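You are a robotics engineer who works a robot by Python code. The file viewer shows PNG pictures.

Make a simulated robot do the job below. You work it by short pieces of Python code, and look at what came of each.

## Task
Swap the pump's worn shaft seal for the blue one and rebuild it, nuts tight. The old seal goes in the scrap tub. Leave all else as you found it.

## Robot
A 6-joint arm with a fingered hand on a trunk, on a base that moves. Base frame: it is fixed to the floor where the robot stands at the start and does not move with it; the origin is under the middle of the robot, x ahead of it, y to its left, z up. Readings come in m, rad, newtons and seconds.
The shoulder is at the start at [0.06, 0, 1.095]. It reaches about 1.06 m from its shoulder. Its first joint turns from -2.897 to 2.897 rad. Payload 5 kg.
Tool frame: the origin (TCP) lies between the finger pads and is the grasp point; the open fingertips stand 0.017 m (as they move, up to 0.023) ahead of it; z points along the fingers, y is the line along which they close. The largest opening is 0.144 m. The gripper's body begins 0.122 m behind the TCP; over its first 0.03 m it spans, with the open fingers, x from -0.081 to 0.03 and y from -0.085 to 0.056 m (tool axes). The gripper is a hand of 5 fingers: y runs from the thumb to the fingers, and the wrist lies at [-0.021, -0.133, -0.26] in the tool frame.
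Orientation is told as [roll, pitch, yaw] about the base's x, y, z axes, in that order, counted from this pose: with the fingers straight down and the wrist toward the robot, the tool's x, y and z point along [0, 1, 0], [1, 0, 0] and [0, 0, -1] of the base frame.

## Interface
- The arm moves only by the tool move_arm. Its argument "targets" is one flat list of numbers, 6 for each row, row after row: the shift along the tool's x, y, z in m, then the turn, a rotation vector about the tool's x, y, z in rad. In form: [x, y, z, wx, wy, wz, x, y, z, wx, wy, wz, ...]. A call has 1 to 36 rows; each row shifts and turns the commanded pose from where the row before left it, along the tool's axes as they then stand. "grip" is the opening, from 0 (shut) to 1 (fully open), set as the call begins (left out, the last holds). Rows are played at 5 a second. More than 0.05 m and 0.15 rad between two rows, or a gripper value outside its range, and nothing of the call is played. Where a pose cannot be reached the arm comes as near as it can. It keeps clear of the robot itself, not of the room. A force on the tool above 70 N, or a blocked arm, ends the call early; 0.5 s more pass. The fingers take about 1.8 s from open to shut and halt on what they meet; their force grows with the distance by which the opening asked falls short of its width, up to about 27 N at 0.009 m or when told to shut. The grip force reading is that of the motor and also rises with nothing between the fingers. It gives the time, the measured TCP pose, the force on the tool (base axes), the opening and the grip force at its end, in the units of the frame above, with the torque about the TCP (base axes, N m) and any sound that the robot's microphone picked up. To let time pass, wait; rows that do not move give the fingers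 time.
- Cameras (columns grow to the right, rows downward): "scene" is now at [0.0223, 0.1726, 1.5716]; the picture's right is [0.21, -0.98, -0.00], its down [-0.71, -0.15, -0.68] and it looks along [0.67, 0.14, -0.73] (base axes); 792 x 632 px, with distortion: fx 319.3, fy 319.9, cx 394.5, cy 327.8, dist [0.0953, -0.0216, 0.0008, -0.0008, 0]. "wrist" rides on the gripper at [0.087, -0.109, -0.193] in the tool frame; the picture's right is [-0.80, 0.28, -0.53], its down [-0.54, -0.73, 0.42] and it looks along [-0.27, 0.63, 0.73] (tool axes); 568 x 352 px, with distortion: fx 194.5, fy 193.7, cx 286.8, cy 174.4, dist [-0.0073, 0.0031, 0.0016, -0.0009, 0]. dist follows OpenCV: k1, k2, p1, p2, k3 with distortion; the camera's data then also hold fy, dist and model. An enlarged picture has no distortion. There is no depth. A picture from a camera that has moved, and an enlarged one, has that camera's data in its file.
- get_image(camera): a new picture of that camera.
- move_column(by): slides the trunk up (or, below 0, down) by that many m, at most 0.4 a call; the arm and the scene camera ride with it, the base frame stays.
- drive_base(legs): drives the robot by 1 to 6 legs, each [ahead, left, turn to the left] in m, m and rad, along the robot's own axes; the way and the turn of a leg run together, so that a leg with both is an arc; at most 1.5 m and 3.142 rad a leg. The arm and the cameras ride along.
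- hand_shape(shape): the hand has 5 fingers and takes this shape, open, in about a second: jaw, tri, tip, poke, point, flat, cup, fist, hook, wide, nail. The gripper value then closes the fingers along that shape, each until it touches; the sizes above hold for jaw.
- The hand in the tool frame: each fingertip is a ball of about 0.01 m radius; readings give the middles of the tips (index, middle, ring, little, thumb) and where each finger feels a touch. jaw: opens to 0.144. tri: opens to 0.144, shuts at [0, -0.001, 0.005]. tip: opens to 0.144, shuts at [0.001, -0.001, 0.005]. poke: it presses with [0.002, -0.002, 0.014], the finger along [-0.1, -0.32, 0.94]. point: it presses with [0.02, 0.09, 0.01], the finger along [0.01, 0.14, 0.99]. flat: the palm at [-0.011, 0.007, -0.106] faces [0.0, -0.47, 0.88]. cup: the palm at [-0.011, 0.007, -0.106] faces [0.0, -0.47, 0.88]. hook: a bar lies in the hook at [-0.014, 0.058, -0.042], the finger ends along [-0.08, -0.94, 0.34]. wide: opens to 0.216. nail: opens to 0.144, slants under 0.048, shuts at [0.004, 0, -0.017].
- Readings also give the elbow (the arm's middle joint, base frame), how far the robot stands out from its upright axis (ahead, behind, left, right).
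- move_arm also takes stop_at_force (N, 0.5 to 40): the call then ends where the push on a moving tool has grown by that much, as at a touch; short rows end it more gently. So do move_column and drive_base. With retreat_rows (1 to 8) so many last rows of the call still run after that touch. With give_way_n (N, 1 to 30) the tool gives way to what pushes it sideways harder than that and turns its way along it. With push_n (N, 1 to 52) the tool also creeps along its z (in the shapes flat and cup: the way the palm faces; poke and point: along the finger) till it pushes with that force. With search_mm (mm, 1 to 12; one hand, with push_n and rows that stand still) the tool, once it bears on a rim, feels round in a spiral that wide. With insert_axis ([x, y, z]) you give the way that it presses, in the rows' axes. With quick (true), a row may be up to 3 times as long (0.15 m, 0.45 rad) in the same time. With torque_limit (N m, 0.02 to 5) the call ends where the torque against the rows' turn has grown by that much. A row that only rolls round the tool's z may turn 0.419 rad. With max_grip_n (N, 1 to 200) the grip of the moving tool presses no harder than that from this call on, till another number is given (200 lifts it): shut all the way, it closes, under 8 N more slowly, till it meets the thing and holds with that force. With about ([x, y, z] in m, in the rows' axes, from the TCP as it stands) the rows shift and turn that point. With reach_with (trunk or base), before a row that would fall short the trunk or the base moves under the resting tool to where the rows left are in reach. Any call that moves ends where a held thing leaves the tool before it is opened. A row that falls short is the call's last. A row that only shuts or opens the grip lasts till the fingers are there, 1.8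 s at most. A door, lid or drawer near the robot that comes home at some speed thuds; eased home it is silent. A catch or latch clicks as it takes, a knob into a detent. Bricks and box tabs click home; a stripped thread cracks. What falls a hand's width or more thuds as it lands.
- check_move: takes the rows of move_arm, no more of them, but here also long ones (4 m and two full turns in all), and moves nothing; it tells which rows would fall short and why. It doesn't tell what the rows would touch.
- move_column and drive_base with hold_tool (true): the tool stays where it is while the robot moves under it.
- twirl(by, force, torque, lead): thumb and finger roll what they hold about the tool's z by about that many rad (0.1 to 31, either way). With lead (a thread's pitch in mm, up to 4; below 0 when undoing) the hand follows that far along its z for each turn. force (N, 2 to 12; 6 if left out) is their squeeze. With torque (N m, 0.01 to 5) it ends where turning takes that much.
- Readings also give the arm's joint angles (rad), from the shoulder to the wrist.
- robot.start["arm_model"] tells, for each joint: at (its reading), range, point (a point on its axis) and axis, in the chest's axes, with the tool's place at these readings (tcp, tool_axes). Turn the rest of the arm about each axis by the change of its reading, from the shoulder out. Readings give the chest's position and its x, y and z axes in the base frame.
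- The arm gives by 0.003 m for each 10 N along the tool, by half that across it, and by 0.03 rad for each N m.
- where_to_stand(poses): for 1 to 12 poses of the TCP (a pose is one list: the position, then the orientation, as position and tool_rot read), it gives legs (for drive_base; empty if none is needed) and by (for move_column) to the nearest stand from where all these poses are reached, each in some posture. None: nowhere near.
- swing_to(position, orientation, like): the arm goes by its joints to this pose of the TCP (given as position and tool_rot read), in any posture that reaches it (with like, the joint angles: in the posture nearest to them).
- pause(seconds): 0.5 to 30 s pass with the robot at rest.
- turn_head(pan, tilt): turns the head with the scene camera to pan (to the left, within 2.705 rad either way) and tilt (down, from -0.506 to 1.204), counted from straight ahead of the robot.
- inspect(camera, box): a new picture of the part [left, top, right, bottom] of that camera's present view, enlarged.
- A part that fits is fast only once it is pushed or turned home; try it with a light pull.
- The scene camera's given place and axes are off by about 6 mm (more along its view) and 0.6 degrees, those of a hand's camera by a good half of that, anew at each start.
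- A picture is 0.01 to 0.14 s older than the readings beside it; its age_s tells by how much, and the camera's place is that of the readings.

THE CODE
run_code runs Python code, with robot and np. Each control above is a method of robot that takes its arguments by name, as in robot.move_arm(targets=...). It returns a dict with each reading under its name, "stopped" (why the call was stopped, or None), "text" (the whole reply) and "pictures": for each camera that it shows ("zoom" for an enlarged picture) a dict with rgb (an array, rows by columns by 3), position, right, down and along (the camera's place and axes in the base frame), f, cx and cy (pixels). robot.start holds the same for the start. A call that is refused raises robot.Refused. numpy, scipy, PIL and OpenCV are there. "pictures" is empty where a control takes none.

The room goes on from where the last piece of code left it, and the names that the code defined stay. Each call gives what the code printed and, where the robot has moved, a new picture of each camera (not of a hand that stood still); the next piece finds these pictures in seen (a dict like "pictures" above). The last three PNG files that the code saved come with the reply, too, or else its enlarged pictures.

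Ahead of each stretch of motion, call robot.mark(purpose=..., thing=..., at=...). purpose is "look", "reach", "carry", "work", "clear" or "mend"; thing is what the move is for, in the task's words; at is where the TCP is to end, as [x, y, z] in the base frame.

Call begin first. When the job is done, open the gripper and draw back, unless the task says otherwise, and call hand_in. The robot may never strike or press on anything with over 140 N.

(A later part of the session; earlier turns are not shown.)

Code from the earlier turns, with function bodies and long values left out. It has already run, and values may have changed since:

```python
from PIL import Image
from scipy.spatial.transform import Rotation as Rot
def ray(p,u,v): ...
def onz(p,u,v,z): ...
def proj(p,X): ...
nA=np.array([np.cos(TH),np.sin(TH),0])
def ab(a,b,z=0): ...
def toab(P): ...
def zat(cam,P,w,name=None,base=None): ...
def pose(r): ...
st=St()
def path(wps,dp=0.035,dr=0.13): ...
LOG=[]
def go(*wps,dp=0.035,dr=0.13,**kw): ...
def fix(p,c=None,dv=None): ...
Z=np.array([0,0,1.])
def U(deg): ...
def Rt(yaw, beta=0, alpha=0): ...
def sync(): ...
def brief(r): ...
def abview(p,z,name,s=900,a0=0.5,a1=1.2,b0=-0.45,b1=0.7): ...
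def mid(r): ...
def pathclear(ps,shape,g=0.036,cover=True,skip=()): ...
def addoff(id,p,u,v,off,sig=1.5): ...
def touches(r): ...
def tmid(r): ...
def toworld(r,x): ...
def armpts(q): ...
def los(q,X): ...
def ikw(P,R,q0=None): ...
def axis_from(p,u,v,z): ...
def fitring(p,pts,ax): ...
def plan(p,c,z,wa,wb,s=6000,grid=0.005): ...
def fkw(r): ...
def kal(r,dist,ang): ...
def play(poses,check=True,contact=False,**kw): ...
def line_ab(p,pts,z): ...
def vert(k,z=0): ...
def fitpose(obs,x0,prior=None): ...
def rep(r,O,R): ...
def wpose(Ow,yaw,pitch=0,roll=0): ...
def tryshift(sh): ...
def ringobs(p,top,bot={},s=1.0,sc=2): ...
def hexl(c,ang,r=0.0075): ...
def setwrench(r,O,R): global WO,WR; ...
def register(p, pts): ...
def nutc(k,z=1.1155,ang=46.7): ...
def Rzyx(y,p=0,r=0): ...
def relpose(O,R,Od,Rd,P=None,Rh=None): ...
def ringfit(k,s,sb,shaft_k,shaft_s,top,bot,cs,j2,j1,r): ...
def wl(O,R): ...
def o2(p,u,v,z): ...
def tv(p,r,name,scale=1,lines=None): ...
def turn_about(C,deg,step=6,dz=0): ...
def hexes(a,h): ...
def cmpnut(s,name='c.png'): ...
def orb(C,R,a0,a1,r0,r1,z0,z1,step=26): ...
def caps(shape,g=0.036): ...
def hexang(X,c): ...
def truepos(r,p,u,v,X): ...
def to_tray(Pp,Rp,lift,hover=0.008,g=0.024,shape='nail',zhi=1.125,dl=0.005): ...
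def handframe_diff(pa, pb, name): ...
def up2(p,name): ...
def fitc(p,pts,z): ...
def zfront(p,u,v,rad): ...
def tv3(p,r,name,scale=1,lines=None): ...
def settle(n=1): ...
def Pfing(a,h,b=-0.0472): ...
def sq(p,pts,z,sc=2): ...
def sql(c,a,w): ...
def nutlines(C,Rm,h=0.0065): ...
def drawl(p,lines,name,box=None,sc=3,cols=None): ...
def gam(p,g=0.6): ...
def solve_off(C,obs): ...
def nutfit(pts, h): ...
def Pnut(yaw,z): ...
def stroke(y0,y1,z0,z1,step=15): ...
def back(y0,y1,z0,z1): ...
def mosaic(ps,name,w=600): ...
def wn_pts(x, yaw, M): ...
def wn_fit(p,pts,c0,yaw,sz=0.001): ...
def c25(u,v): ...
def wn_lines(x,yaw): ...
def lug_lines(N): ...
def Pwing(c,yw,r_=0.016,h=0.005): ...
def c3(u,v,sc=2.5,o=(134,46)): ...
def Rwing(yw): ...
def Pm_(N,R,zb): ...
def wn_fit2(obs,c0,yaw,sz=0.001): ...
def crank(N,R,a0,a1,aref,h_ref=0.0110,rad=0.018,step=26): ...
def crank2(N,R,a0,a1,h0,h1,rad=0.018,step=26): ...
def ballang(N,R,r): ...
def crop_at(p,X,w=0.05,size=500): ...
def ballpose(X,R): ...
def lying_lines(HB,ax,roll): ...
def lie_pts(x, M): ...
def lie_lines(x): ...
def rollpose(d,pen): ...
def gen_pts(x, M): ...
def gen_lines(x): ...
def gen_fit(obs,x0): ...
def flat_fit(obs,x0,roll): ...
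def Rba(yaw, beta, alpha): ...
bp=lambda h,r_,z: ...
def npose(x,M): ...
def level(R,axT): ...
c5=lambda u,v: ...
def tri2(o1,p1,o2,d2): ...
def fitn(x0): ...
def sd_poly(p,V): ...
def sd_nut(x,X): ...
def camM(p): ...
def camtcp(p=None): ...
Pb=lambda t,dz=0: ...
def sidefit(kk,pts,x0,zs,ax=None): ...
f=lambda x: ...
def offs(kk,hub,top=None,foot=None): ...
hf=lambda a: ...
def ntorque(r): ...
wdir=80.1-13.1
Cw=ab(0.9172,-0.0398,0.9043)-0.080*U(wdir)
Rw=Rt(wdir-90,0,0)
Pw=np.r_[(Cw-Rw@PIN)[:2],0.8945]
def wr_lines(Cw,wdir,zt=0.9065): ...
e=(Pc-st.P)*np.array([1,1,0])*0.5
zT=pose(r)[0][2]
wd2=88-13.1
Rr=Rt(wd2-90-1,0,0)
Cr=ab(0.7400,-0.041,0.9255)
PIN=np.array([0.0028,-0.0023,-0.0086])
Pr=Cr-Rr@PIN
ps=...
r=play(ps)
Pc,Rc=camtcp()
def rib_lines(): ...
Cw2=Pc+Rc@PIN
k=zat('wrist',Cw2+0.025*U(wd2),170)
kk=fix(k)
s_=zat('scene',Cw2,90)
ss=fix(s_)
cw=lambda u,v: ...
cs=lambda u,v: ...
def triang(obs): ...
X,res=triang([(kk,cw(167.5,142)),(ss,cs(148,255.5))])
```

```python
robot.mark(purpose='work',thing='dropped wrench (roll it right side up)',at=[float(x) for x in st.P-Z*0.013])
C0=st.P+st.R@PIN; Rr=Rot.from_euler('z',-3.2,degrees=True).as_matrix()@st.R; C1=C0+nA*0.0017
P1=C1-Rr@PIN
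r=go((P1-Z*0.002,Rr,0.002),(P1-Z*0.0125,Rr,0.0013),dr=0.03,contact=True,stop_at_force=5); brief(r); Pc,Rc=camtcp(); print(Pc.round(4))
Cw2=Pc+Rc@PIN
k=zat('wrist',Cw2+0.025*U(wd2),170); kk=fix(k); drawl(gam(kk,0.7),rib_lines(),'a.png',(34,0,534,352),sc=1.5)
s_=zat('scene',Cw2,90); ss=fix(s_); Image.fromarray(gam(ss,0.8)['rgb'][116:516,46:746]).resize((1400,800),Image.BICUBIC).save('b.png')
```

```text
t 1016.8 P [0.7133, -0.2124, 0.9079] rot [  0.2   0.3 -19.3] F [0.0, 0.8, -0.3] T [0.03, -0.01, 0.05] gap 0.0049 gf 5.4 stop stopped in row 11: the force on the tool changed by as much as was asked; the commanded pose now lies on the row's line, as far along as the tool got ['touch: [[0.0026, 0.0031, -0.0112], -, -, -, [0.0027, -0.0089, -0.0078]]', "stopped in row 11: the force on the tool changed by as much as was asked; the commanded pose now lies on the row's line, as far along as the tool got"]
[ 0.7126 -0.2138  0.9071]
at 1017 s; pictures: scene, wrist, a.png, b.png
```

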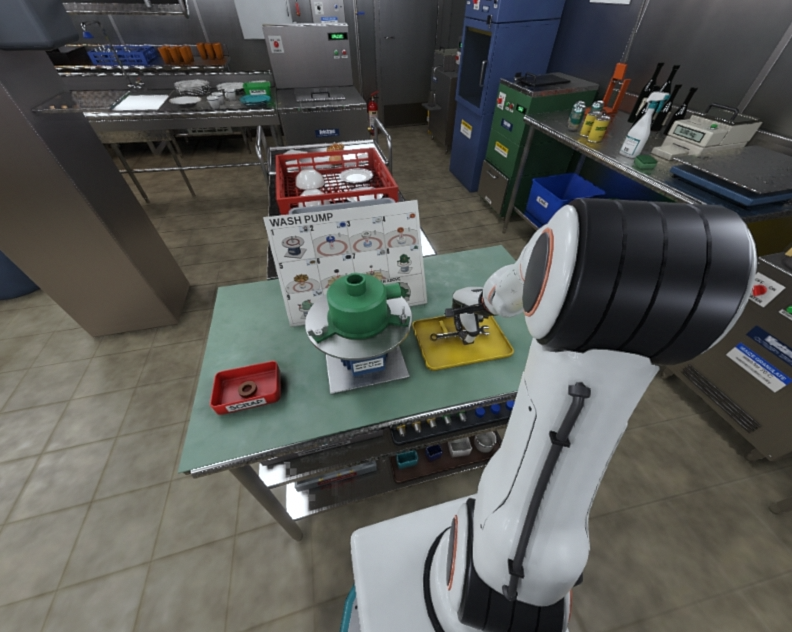

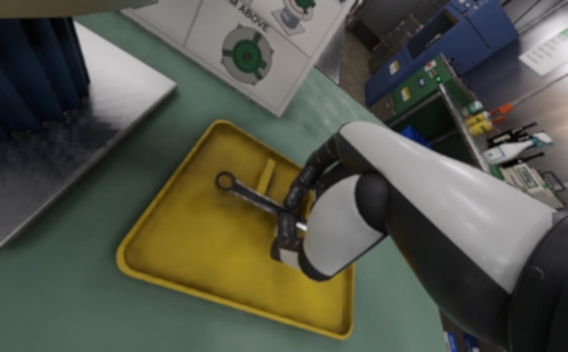

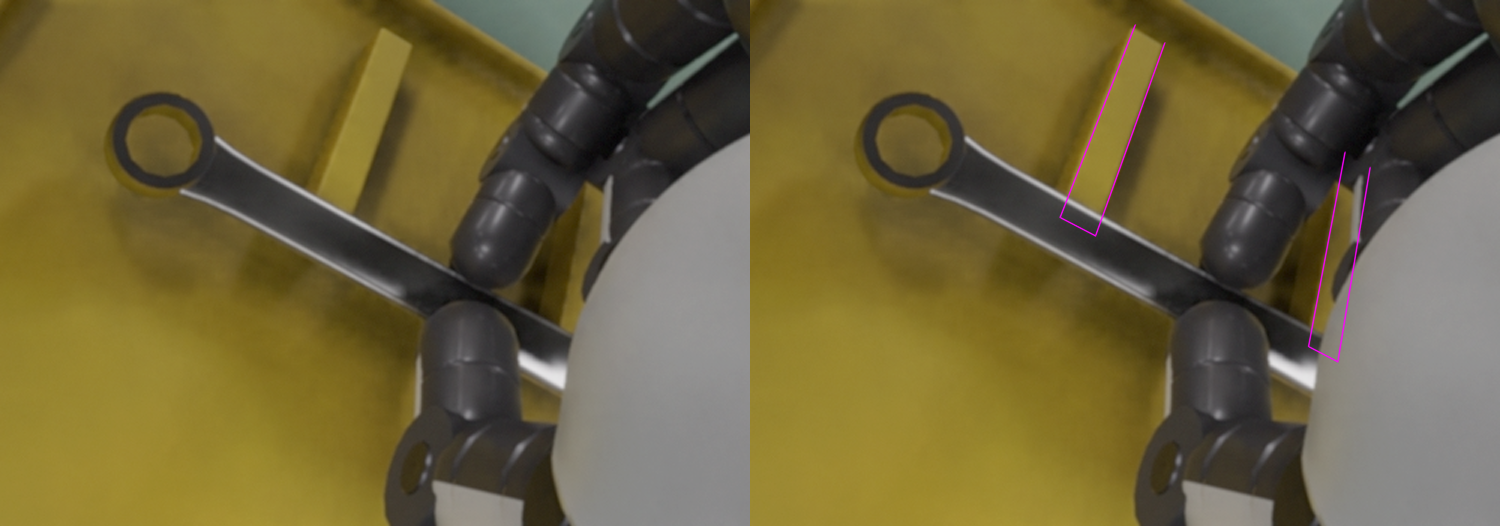

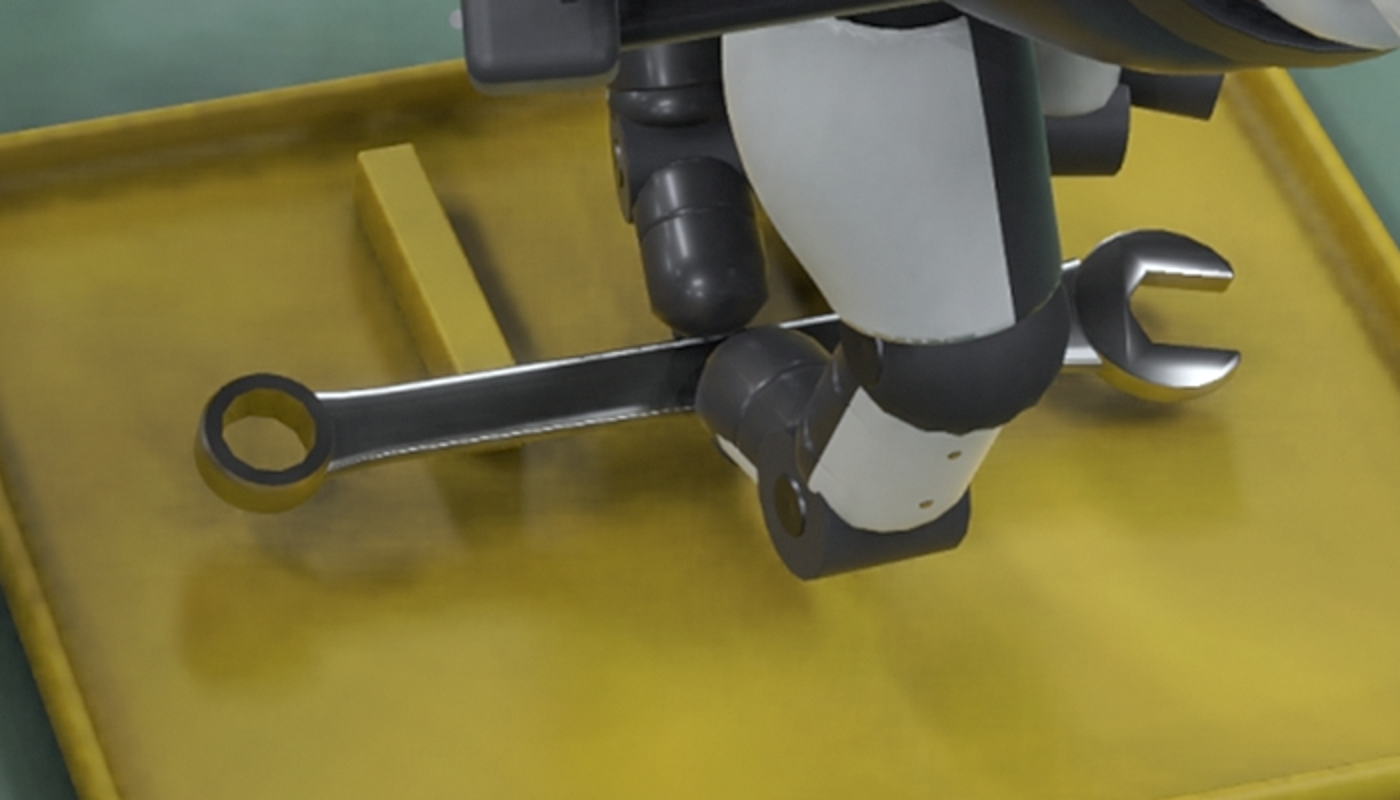

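```python
r=go((st.P-Z*0.0002,None),(st.P-Z*0.0062,None,0.001),contact=True,max_grip_n=2,stop_at_force=7); brief(r); Pc,Rc=camtcp(); print(Pc.round(4))
k=zat('wrist',Cw2+0.025*U(wd2),170); kk=fix(k); drawl(gam(kk,0.7),rib_lines(),'a.png',(34,0,534,352),sc=1.5)
s_=zat('scene',Cw2,90); ss=fix(s_); Image.fromarray(gam(ss,0.8)['rgb'][116:516,46:746]).resize((1400,800),Image.BICUBIC).save('b.png')
```

```text
t 1018.8 P [0.713, -0.2122, 0.9034] rot [  0.2   0.3 -19.3] F [-2.3, -0.2, 4.3] T [0.06, 0.01, -0.03] gap 0.0053 gf 2.3 stop None ['touch: [[0.0039, 0.0033, -0.0166], -, -, -, [0.0039, -0.0083, -0.0112]]']
[ 0.713  -0.2126  0.9014]
at 1019 s; pictures: scene, wrist, a.png, b.png
```

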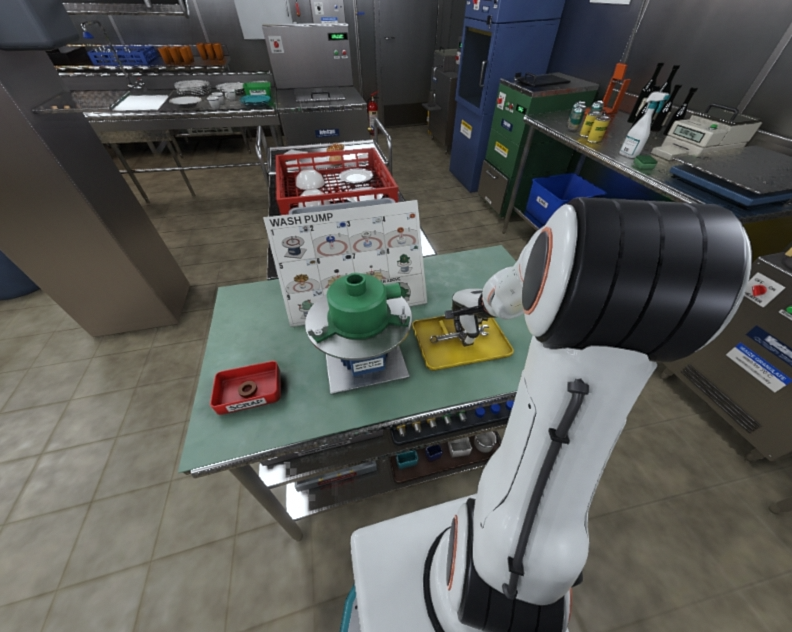

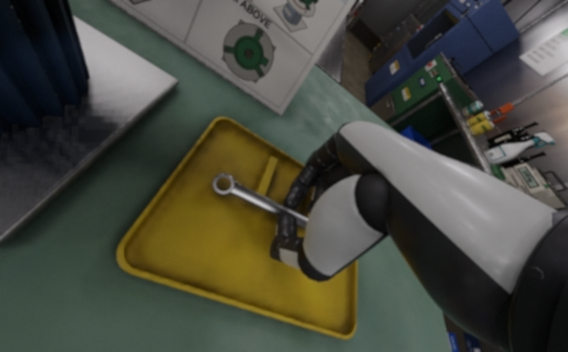

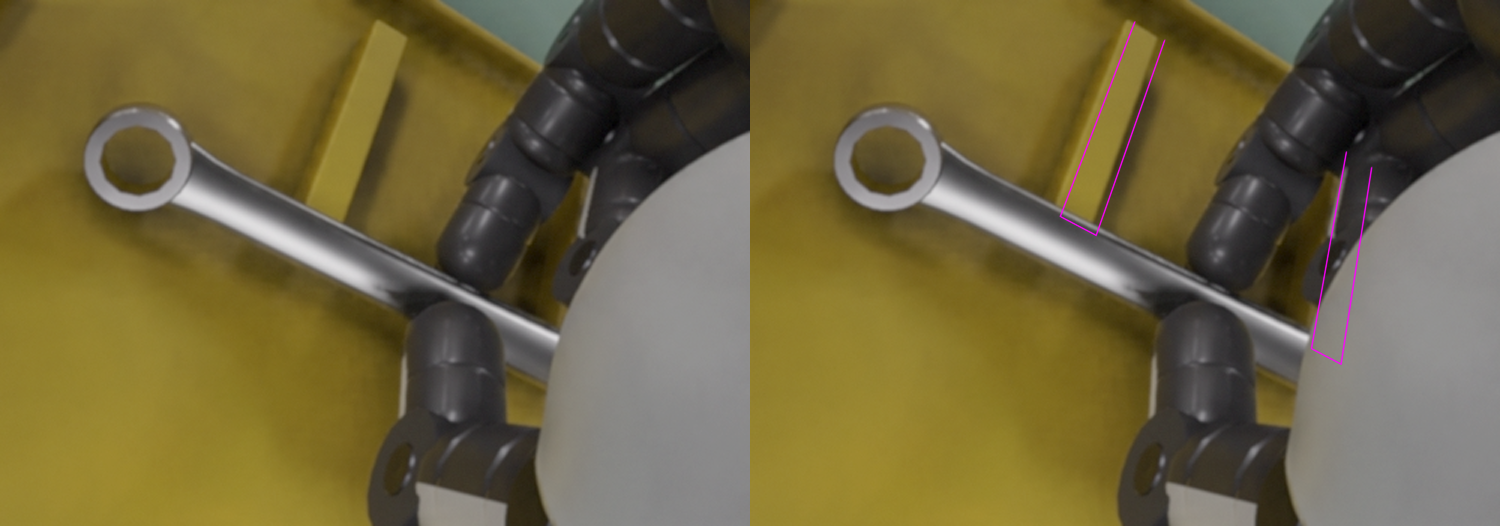

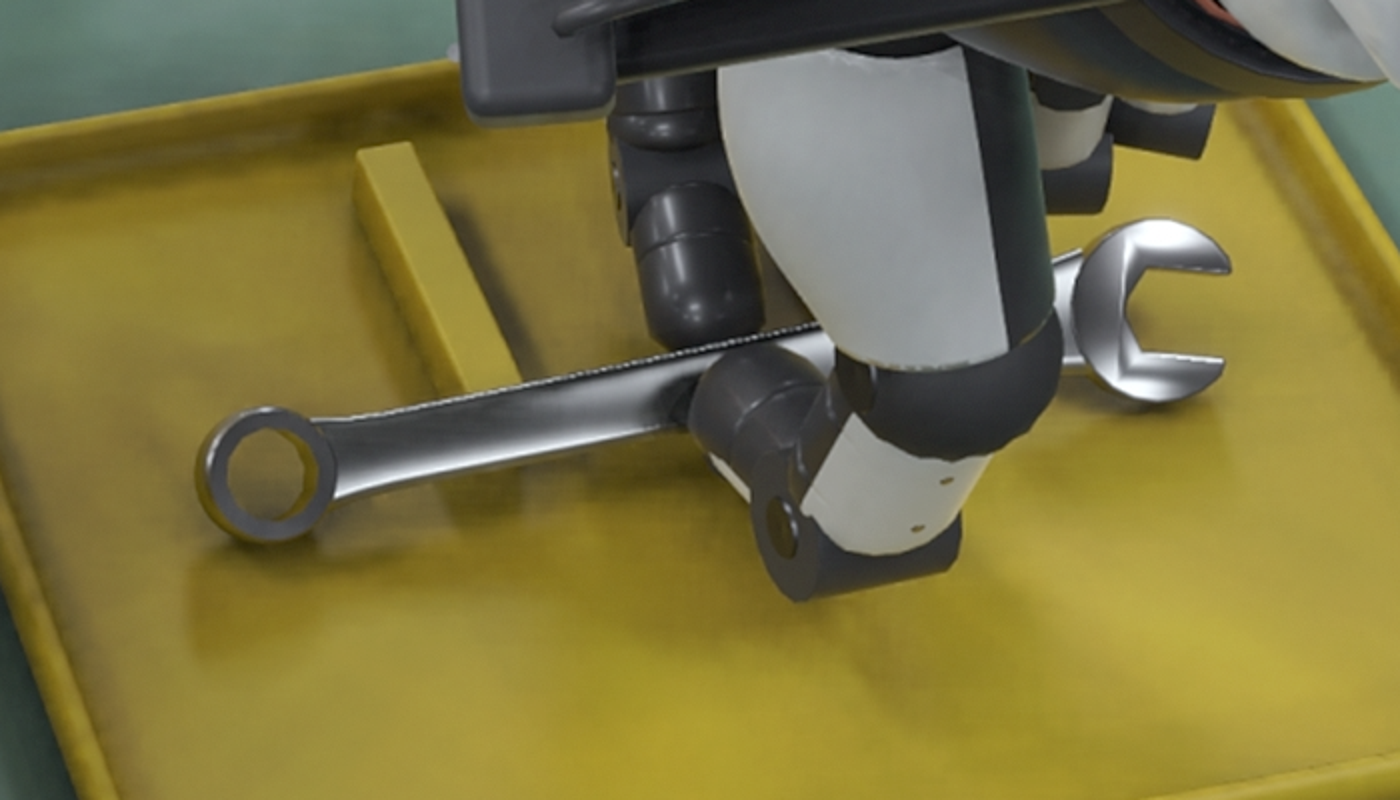

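```python
P0_=st.P.copy()
r=play([(P0_+Z*0.0006,st.R)]*2,grip=0.0105/0.144,contact=True); brief(r)
r=go((P0_-Z*0.0045,None,0.0012),contact=True,stop_at_force=2.5); brief(r)
r=play([(st.P+Z*0.0007,st.R)]*6,grip=0.0,max_grip_n=7,contact=True); brief(r); print(r['fingertips'])
k=zat('wrist',Cw2+0.025*U(wd2),170); kk=fix(k); drawl(gam(kk,0.7),rib_lines(),'a.png',(34,0,534,352),sc=1.5)
s_=zat('scene',Cw2,90); ss=fix(s_); Image.fromarray(gam(ss,0.8)['rgb'][116:516,46:746]).resize((1400,800),Image.BICUBIC).save('b.png')
```

```text
t 1021.0 P [0.7138, -0.2118, 0.9018] rot [  0.1   0.3 -19.3] F [-0.4, -0.2, 0.5] T [0.02, 0.0, 0.0] gap 0.0104 gf 0.0 stop None ['touch: [-, -, -, -, [0.0038, -0.0088, -0.0116]]']
t 1022.6 P [0.7127, -0.2122, 0.8978] rot [  0.1   0.3 -19.3] F [-1.4, 0.9, 1.3] T [-0.01, 0.0, 0.0] gap 0.0112 gf 0.1 stop stopped in row 5: the force on the tool changed by as much as was asked; the commanded pose now lies on the row's line, as far along as the tool got ['touch: [-, -, -, -, [0.0039, -0.0081, -0.0137]]', "stopped in row 5: the force on the tool changed by as much as was asked; the commanded pose now lies on the row's line, as far along as the tool got"]
t 1024.8 P [0.7151, -0.2117, 0.8997] rot [  0.1   0.3 -19.3] F [0.9, 0.3, 1.6] T [-0.01, -0.03, 0.02] gap 0.0006 gf 7.4 stop None ['mean force: [-0.18, 0.11, 0.76]', 'touch: [[0.0045, 0.0003, -0.0175], -, -, -, [0.0043, -0.0038, -0.0173]]']
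[[0.0065, 0.0082, -0.0158], [-0.0121, -0.0047, -0.0831], [-0.0357, -0.0067, -0.0925], [-0.0521, -0.0085, -0.1003], [0.0031, -0.0131, -0.0183]]
at 1025 s; pictures: scene, wrist, a.png, b.png
```

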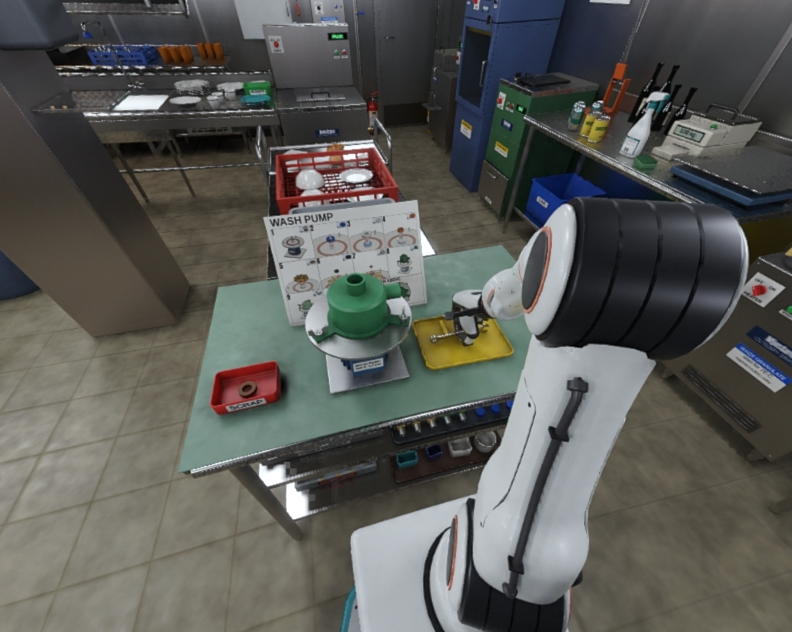

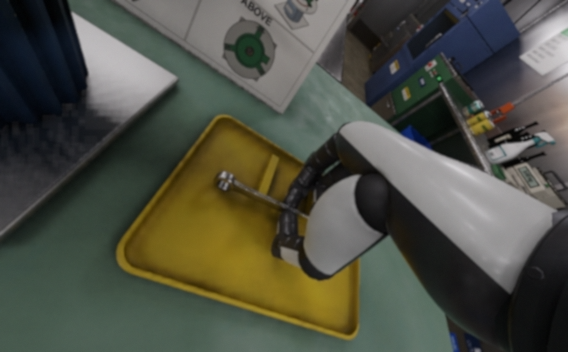

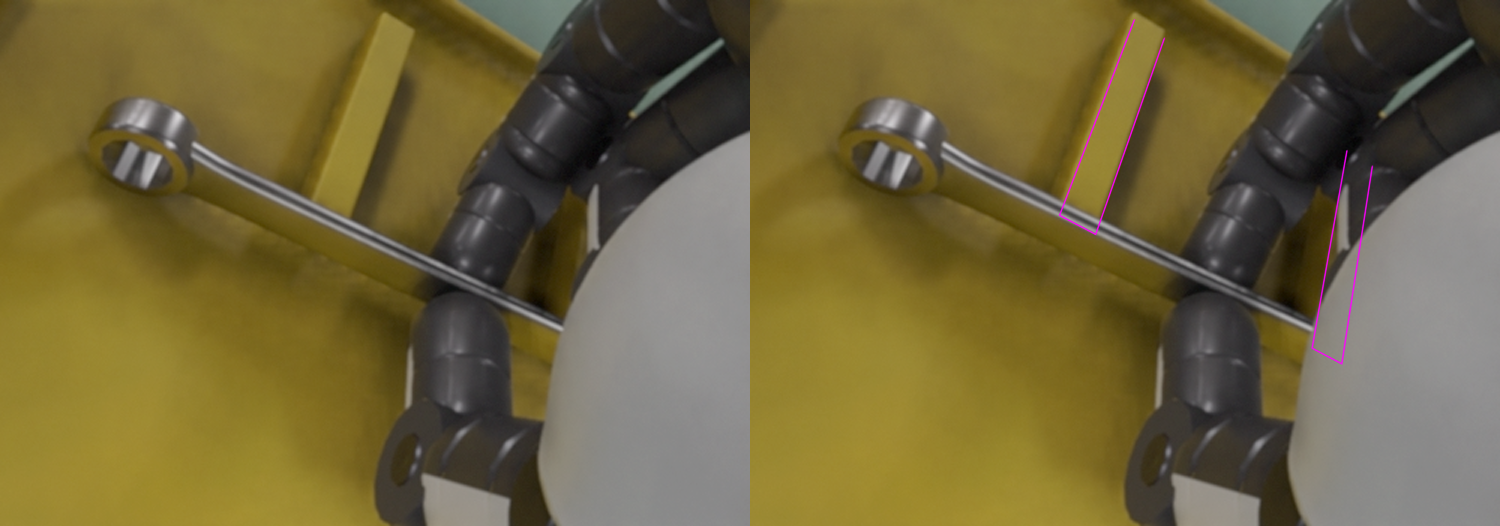

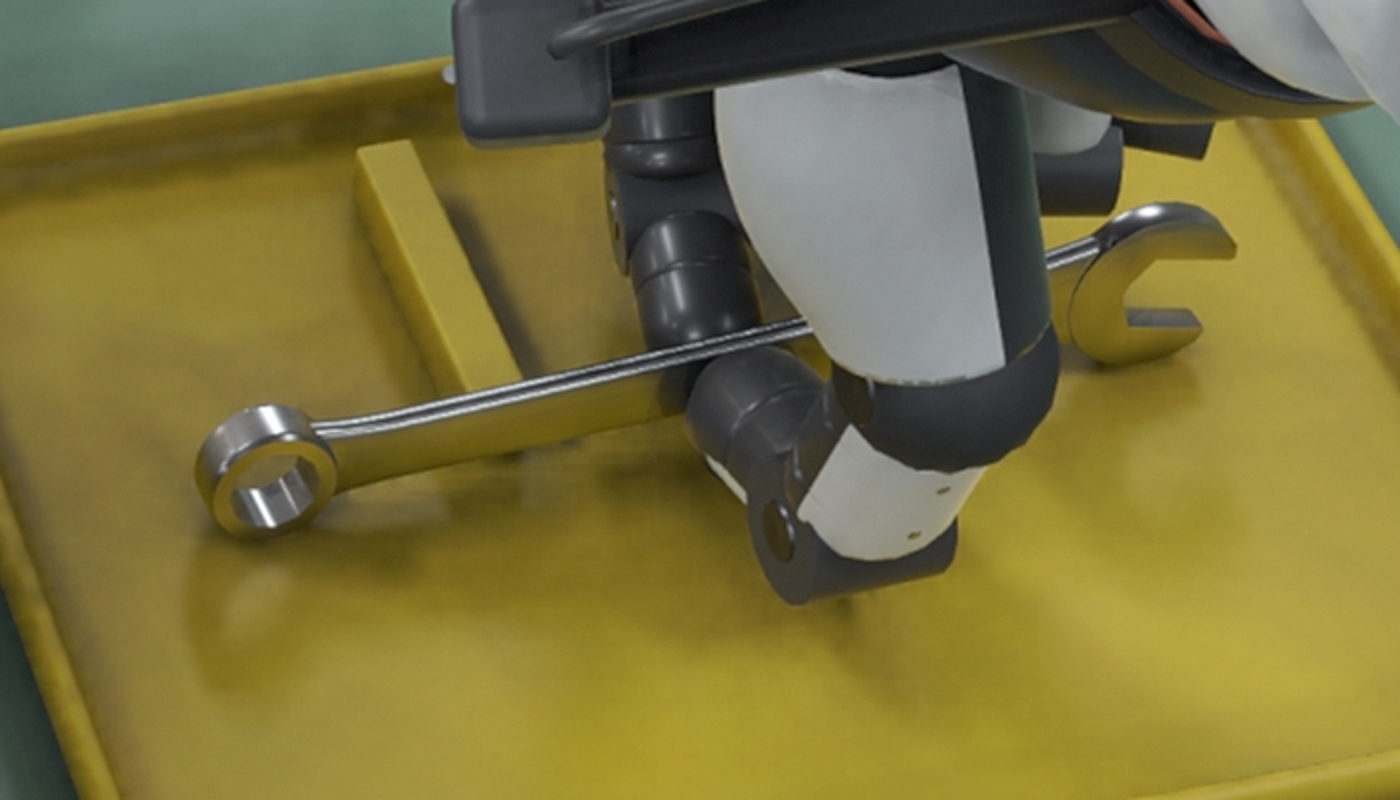

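```python
print('rim inner/outer',[np.round(toab(onz(ss,46+u/2,116+v/2,0.9135)),4) for u,v in ((1300,768),(1300,795))])
Pm,Rm=pose(r); Pc,Rc=camtcp(); Wc=(Pm+Pc)/2+Rm@np.array([0.0044,-0.0018,-0.0174]); print(np.round(toab(Wc),4),Wc[2])
da=0.7135-toab(Wc)[0]; P0_=st.P.copy()
robot.mark(purpose='carry',thing='dropped wrench',at=[float(x) for x in P0_+nA*da])
r=go((P0_+Z*0.002+nA*da*0.2,None,0.004),(P0_+Z*0.002+nA*da*0.9,None,0.006),(P0_+Z*0.001+nA*da,None,0.002),(P0_-Z*0.0015+nA*da,None,0.001),contact=True,stop_at_force=2.0); brief(r)
Cw2=toworld(r,[0.0044,-0.0018,-0.0174]); print(np.round(toab(Cw2),4),Cw2[2])
s_=zat('scene',Cw2-0.02*nA,90); ss=fix(s_); Image.fromarray(gam(ss,0.8)['rgb'][116:516,46:746]).resize((1400,800),Image.BICUBIC).save('b.png')
```

```text
rim inner/outer [array([ 0.6465, -0.0927]), array([ 0.6418, -0.0904])]
[ 0.7426 -0.0406] 0.9173892338238699
t 1027.2 P [0.6864, -0.2056, 0.8994] rot [  0.1   0.3 -19.3] F [-0.1, 0.9, 1.3] T [0.03, 0.03, 0.0] gap 0.0 gf 6.3 stop None ['touch: [[0.0054, 0.0003, -0.0172], -, -, -, [0.004, -0.0035, -0.0178]]']
[ 0.7139 -0.0401] 0.9168131737073294
at 1027 s; pictures: scene, wrist, b.png
```

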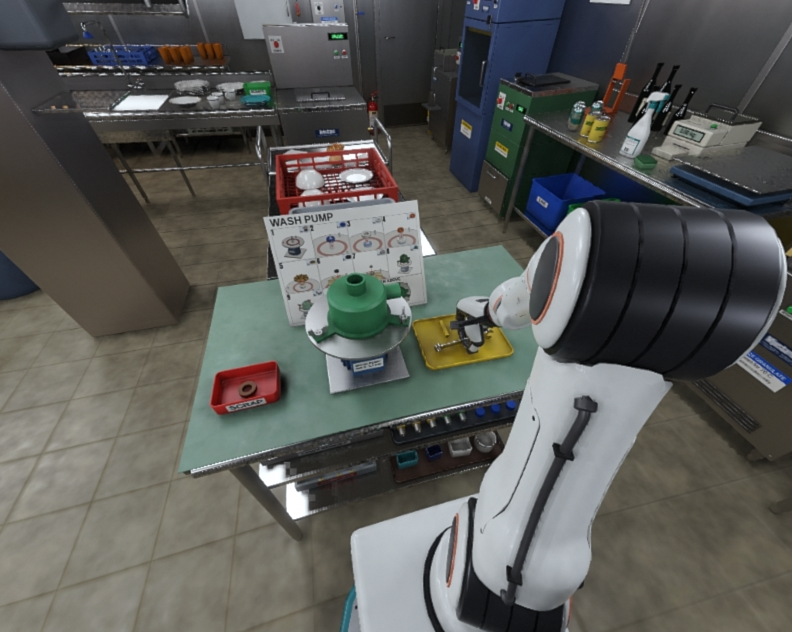

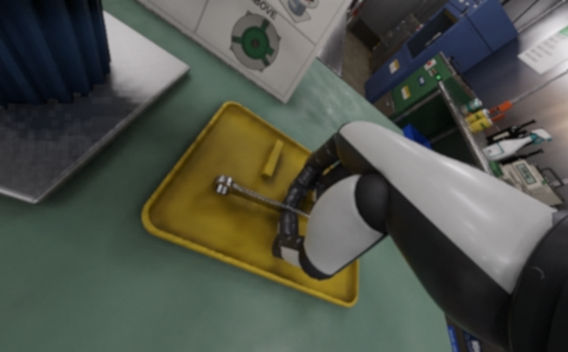

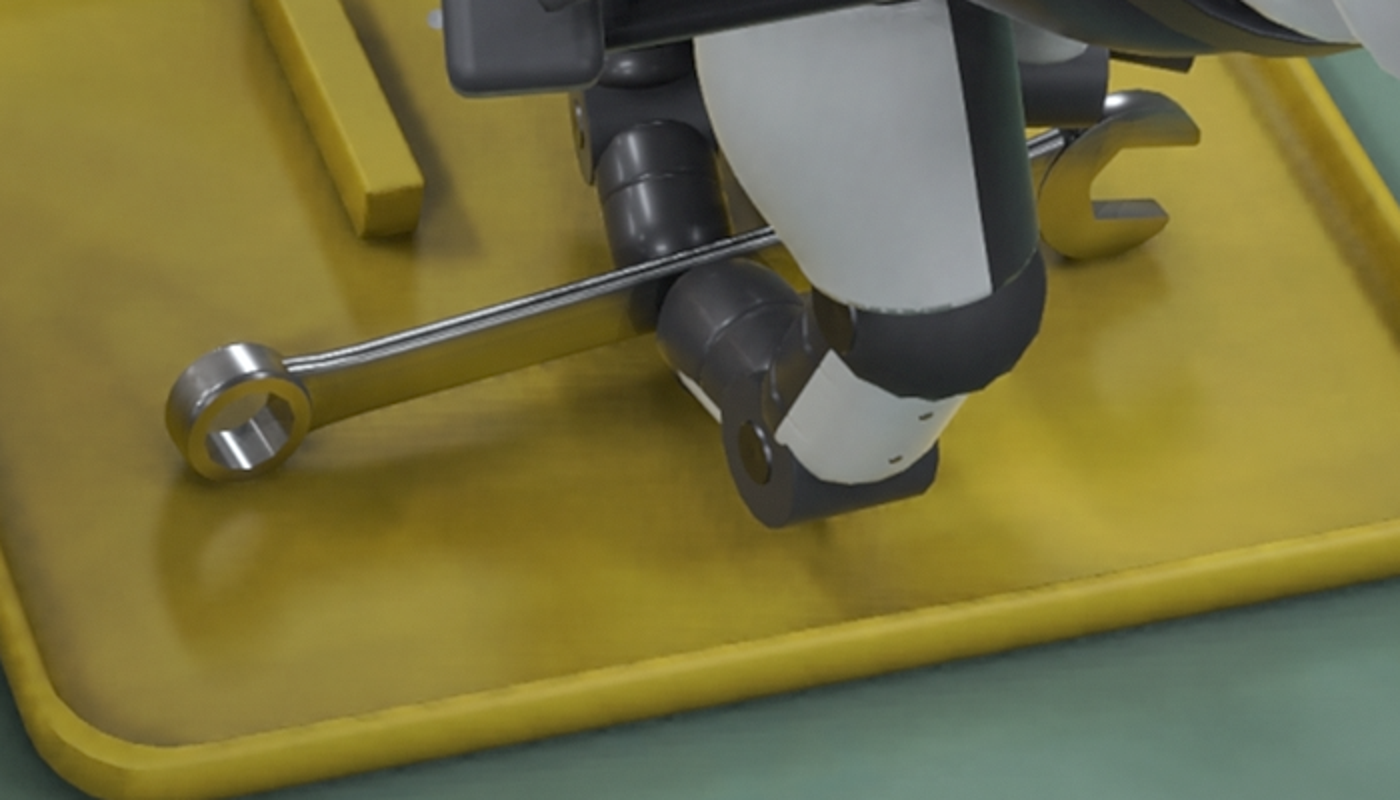

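```python
print(st.P, st.R)
r=robot.get_image(camera="wrist")
from PIL import Image
Image.fromarray(r['pictures']['wrist']['rgb']).resize((1136,704)).save('w.png')
r=robot.get_image(camera="scene")
Image.fromarray(r['pictures']['scene']['rgb']).save('s.png')
print(r['text'])
```

```text
[ 0.6859 -0.2058  0.897 ] [[ 0.33    0.944  -0.0016]
 [ 0.944  -0.33    0.0006]
 [-0.     -0.0017 -1.    ]]
taken
at 1027 s; pictures: w.png, s.png
```

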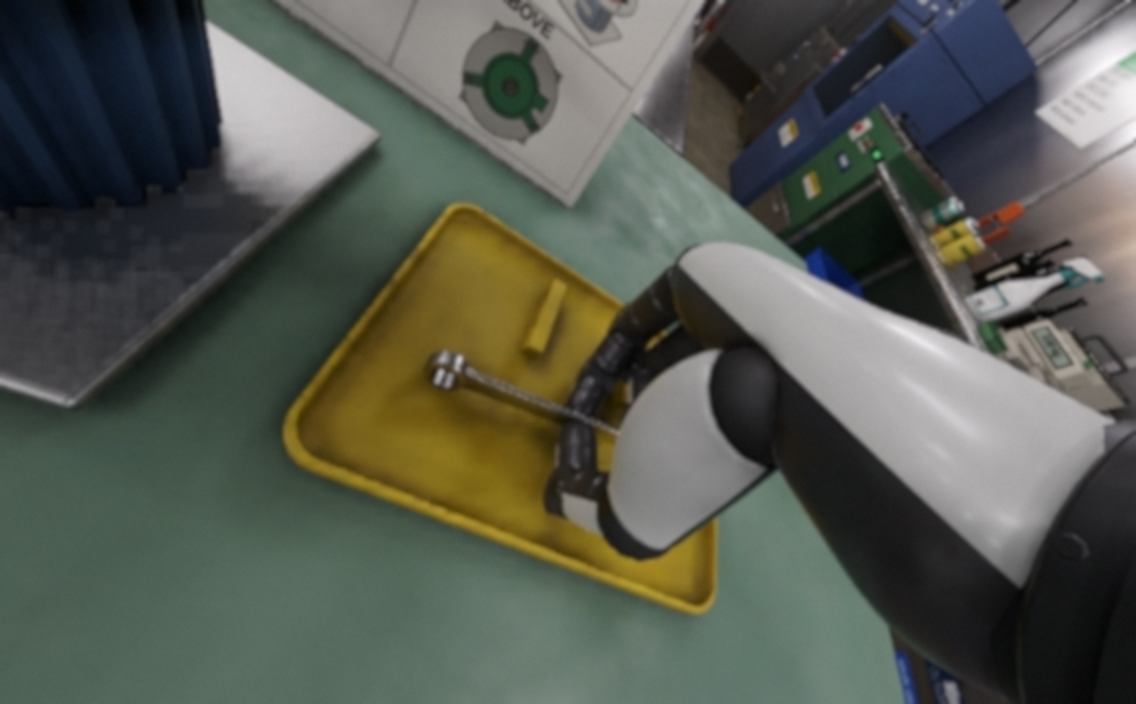

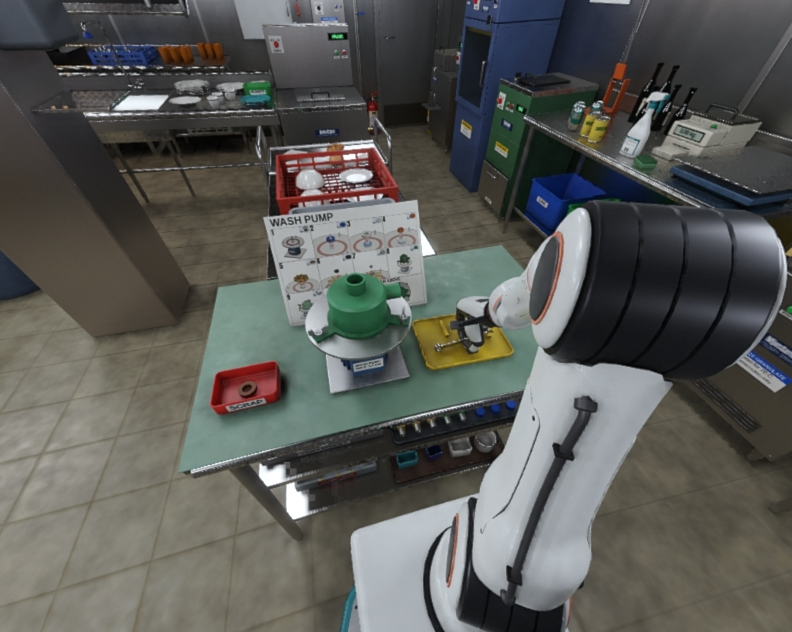

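```python
print(st.r['text'])
rows=[]
for r in LOG:
    if r.get('shape')=='nail' and 'fingertips' in r:
        rows.append((r['finger_gap'],r['fingertips']))
print(len(rows))
seen_g=set()
for g,f in sorted(rows,key=lambda x:x[0]):
    k=round(g/0.003)
    if k in seen_g: continue
    seen_g.add(k); print(g,f)
z=zat('scene',ab(0.71,-0.04,0.91),130,'z1.png')
```

```text
time: 1027.2
position: [0.6864, -0.2056, 0.8994]
tool_rot: [0.001, 0.005, -0.337]
ft_force: [-0.1, 0.9, 1.3]
ft_torque: [0.03, 0.03, 0.0]
finger_gap: 0.0
grasp_force: 6.3
shape: nail
fingertips: [[0.0065, 0.0082, -0.0158], [-0.0117, -0.0031, -0.0825], [-0.036, -0.0065, -0.0926], [-0.052, -0.0079, -0.1002], [0.0031, -0.0131, -0.0183]]
touch: [[0.0054, 0.0003, -0.0172], -, -, -, [0.004, -0.0035, -0.0178]]
joint angles: [0.52, 0.166, 0.0, 2.234, 0.969, 0.328, -1.456]
elbow: [0.3298, 0.0288, 1.4382]
joints allow a turn about the tool's z of: [0.0, -1.745]
trunk travel left (down, up): [-0.504, 0.086]
robot x, y, heading: [0.2036, 0.1058, -0.232]
stands out: [0.616, 0.319, 0.319, 0.319]
chest position: [0.2019, 0.1056, 1.0954]
chest axes: [[0.9732, -0.23, -0.0007], [0.23, 0.9732, 0.0001], [0.0006, -0.0003, 1.0]]
head pan, tilt: [-0.248, 0.799]
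108
0.0 [[0.0061, 0.0078, -0.017], [-0.0122, -0.0031, -0.0815], [-0.036, -0.0067, -0.0919], [-0.0519, -0.0073, -0.0982], [0.0032, -0.0101, -0.0187]]
0.002 [[0.004, 0.01, -0.0156], [-0.0125, -0.0052, -0.0789], [-0.0352, -0.0086, -0.089], [-0.0524, -0.0086, -0.0963], [0.0021, -0.0158, -0.0168]]
0.0047 [[0.0053, 0.0133, -0.0155], [-0.0112, -0.0039, -0.0776], [-0.0348, -0.0073, -0.0874], [-0.0506, -0.0104, -0.0956], [0.0035, -0.0159, -0.0184]]
0.0104 [[0.0049, 0.0148, -0.0145], [-0.0115, -0.0048, -0.0719], [-0.0353, -0.0091, -0.082], [-0.0519, -0.0105, -0.0908], [0.0037, -0.0178, -0.0169]]
0.0112 [[0.004, 0.0156, -0.0151], [-0.0127, -0.0051, -0.0712], [-0.035, -0.0086, -0.0821], [-0.0521, -0.0113, -0.0904], [0.0037, -0.0178, -0.0182]]
0.0139 [[0.0039, 0.0159, -0.0161], [-0.0114, -0.0047, -0.0757], [-0.0349, -0.0084, -0.087], [-0.0523, -0.0101, -0.0942], [0.003, -0.0207, -0.0171]]
0.0199 [[0.0047, 0.0202, -0.0153], [-0.0126, -0.0064, -0.0676], [-0.0347, -0.0106, -0.0786], [-0.0524, -0.0119, -0.0873], [0.0039, -0.0218, -0.0174]]
0.0231 [[0.0043, 0.0224, -0.0158], [-0.0122, -0.006, -0.0669], [-0.035, -0.0105, -0.0775], [-0.0506, -0.0114, -0.0881], [0.0033, -0.0223, -0.0182]]
0.0256 [[0.0029, 0.0227, -0.016], [-0.0114, -0.0061, -0.0672], [-0.0347, -0.0103, -0.0784], [-0.0508, -0.0118, -0.0887], [0.0022, -0.024, -0.0177]]
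0.0296 [[0.0026, 0.0223, -0.0158], [-0.0123, -0.0052, -0.0673], [-0.0351, -0.01, -0.0789], [-0.0522, -0.0122, -0.0865], [0.0018, -0.0271, -0.0187]]
0.0319 [[0.0029, 0.0259, -0.0157], [-0.0117, -0.0044, -0.067], [-0.0347, -0.0106, -0.0786], [-0.0516, -0.0111, -0.0885], [0.0033, -0.0271, -0.019]]
0.0346 [[0.0028, 0.0279, -0.0165], [-0.0132, -0.0058, -0.067], [-0.0354, -0.0099, -0.0789], [-0.0518, -0.0114, -0.0882], [0.0035, -0.0271, -0.0182]]
0.0433 [[0.0017, 0.0321, -0.016], [-0.012, -0.0053, -0.0674], [-0.0347, -0.0105, -0.0788], [-0.0531, -0.0105, -0.088], [0.0024, -0.0342, -0.018]]
0.0446 [[0.0023, 0.0329, -0.016], [-0.0126, -0.0051, -0.0672], [-0.0352, -0.0097, -0.0779], [-0.0519, -0.0118, -0.0879], [0.0018, -0.0358, -0.0181]]
0.0514 [[0.0014, 0.0357, -0.0125], [-0.0123, -0.0064, -0.0675], [-0.0364, -0.011, -0.0788], [-0.052, -0.0116, -0.088], [0.0012, -0.0374, -0.0145]]
0.0706 [[-0.0002, 0.0451, 0.0047], [-0.0122, -0.0059, -0.0672], [-0.0345, -0.0103, -0.0787], [-0.0516, -0.012, -0.0881], [0.0002, -0.0458, 0.003]]
at 1027 s; pictures: z1.png
```

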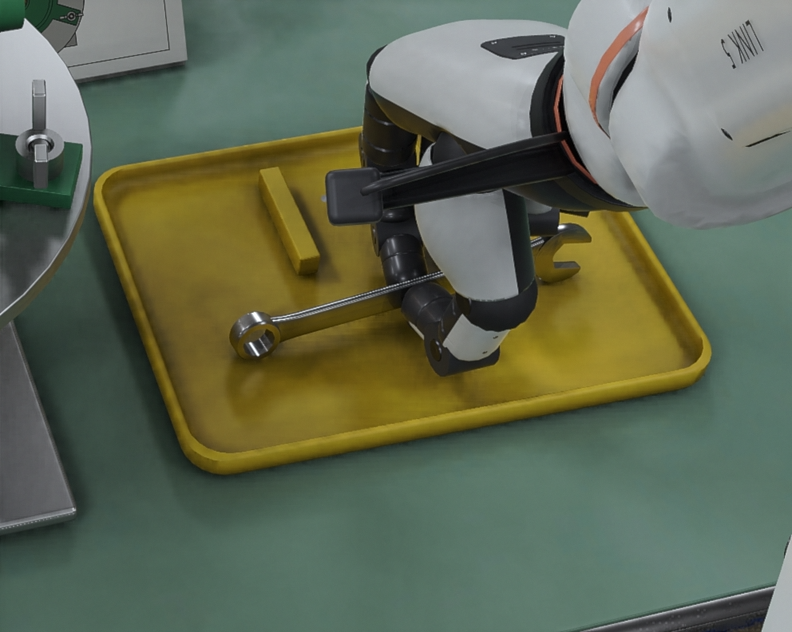

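```python
robot.mark(purpose="carry",thing="wrench",at=[0.667,-0.201,0.909])
P0=st.P.copy(); R0=st.R.copy()
poses=[(P0,R0),(P0,R0),(P0+Z*0.003,R0),(P0+Z*0.007,R0),(P0+Z*0.0105,R0)]
r=play(poses,grip=0.009/0.144); brief(r); print(r['fingertips'], r.get('touch')); print(st.P)
z=zat('scene',ab(0.71,-0.04,0.91),130,'z1.png')
z=zat('wrist',ab(0.714,-0.02,0.915),200,'z2.png')
```

```text
t 1029.5 P [0.6853, -0.2059, 0.9104] rot [  0.1   0.3 -19.3] F [0.4, -0.1, -0.3] T [0.0, 0.02, 0.01] gap 0.0065 gf 0.1 stop None []
[[0.0056, 0.0131, -0.0157], [-0.0117, -0.0031, -0.0825], [-0.036, -0.0065, -0.0926], [-0.052, -0.0079, -0.1002], [0.0019, -0.0153, -0.0174]] None
[ 0.6855 -0.2059  0.9094]
at 1030 s; pictures: scene, wrist, z1.png, z2.png
```

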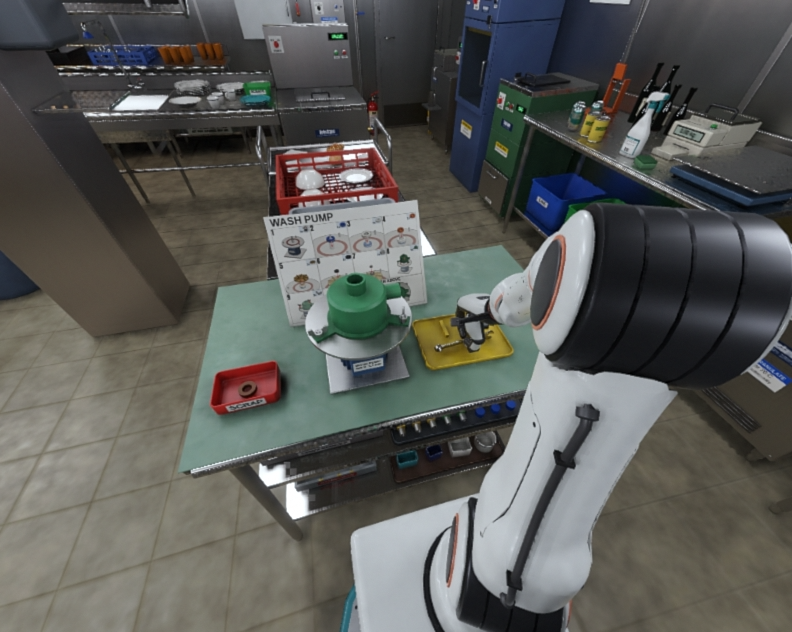

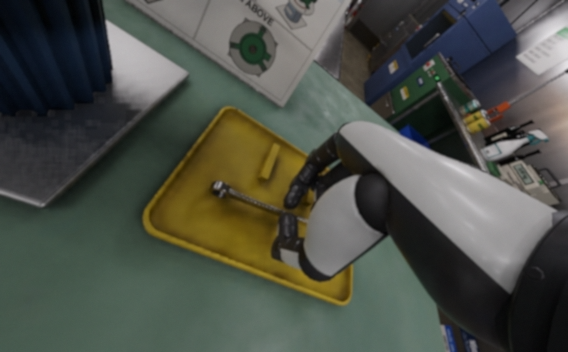

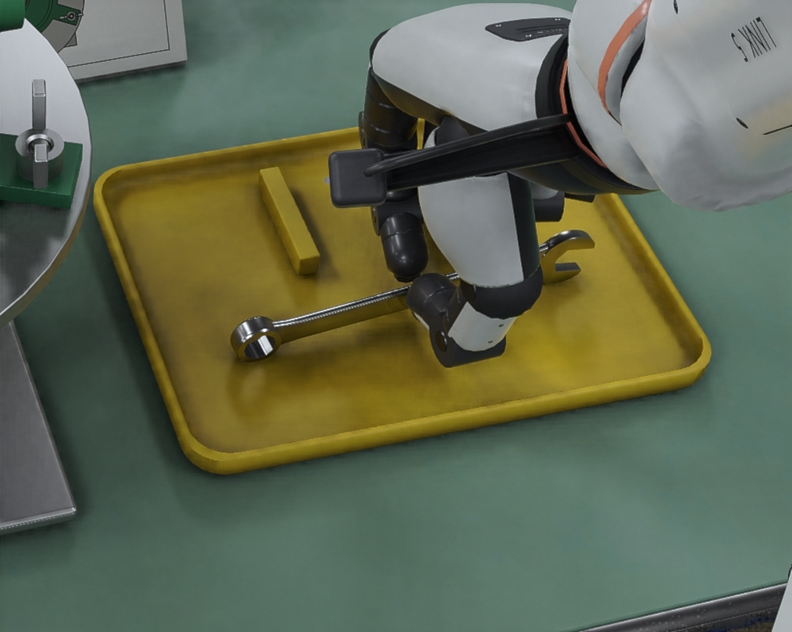

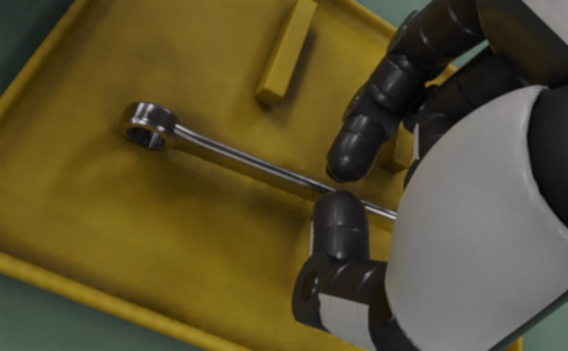

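```python
P0=st.P.copy(); R0=st.R.copy()
nA3=np.array([nA[0],nA[1],0.0]) if len(nA)==2 else np.array(nA)
poses=[(P0-nA3*d,R0) for d in (0.003,0.007,0.011,0.015,0.019,0.022)]
r=play(poses,grip=0.026/0.144,stop_at_force=5); brief(r); print(r['fingertips'], r.get('touch')); print(st.P)
z=zat('scene',ab(0.71,-0.04,0.91),130,'z1.png')
z=zat('wrist',ab(0.70,-0.02,0.915),200,'z2.png')
```

```text
t 1031.7 P [0.6646, -0.2044, 0.9107] rot [  0.3   0.5 -19.3] F [-0.7, 0.6, -0.5] T [0.01, 0.0, -0.02] gap 0.0267 gf 0.1 stop None []
[[0.0034, 0.0239, -0.0156], [-0.0123, -0.0047, -0.0671], [-0.0351, -0.01, -0.0784], [-0.052, -0.0111, -0.087], [0.0032, -0.0245, -0.0184]] None
[ 0.6643 -0.2024  0.91  ]
at 1032 s; pictures: scene, wrist, z1.png, z2.png
```

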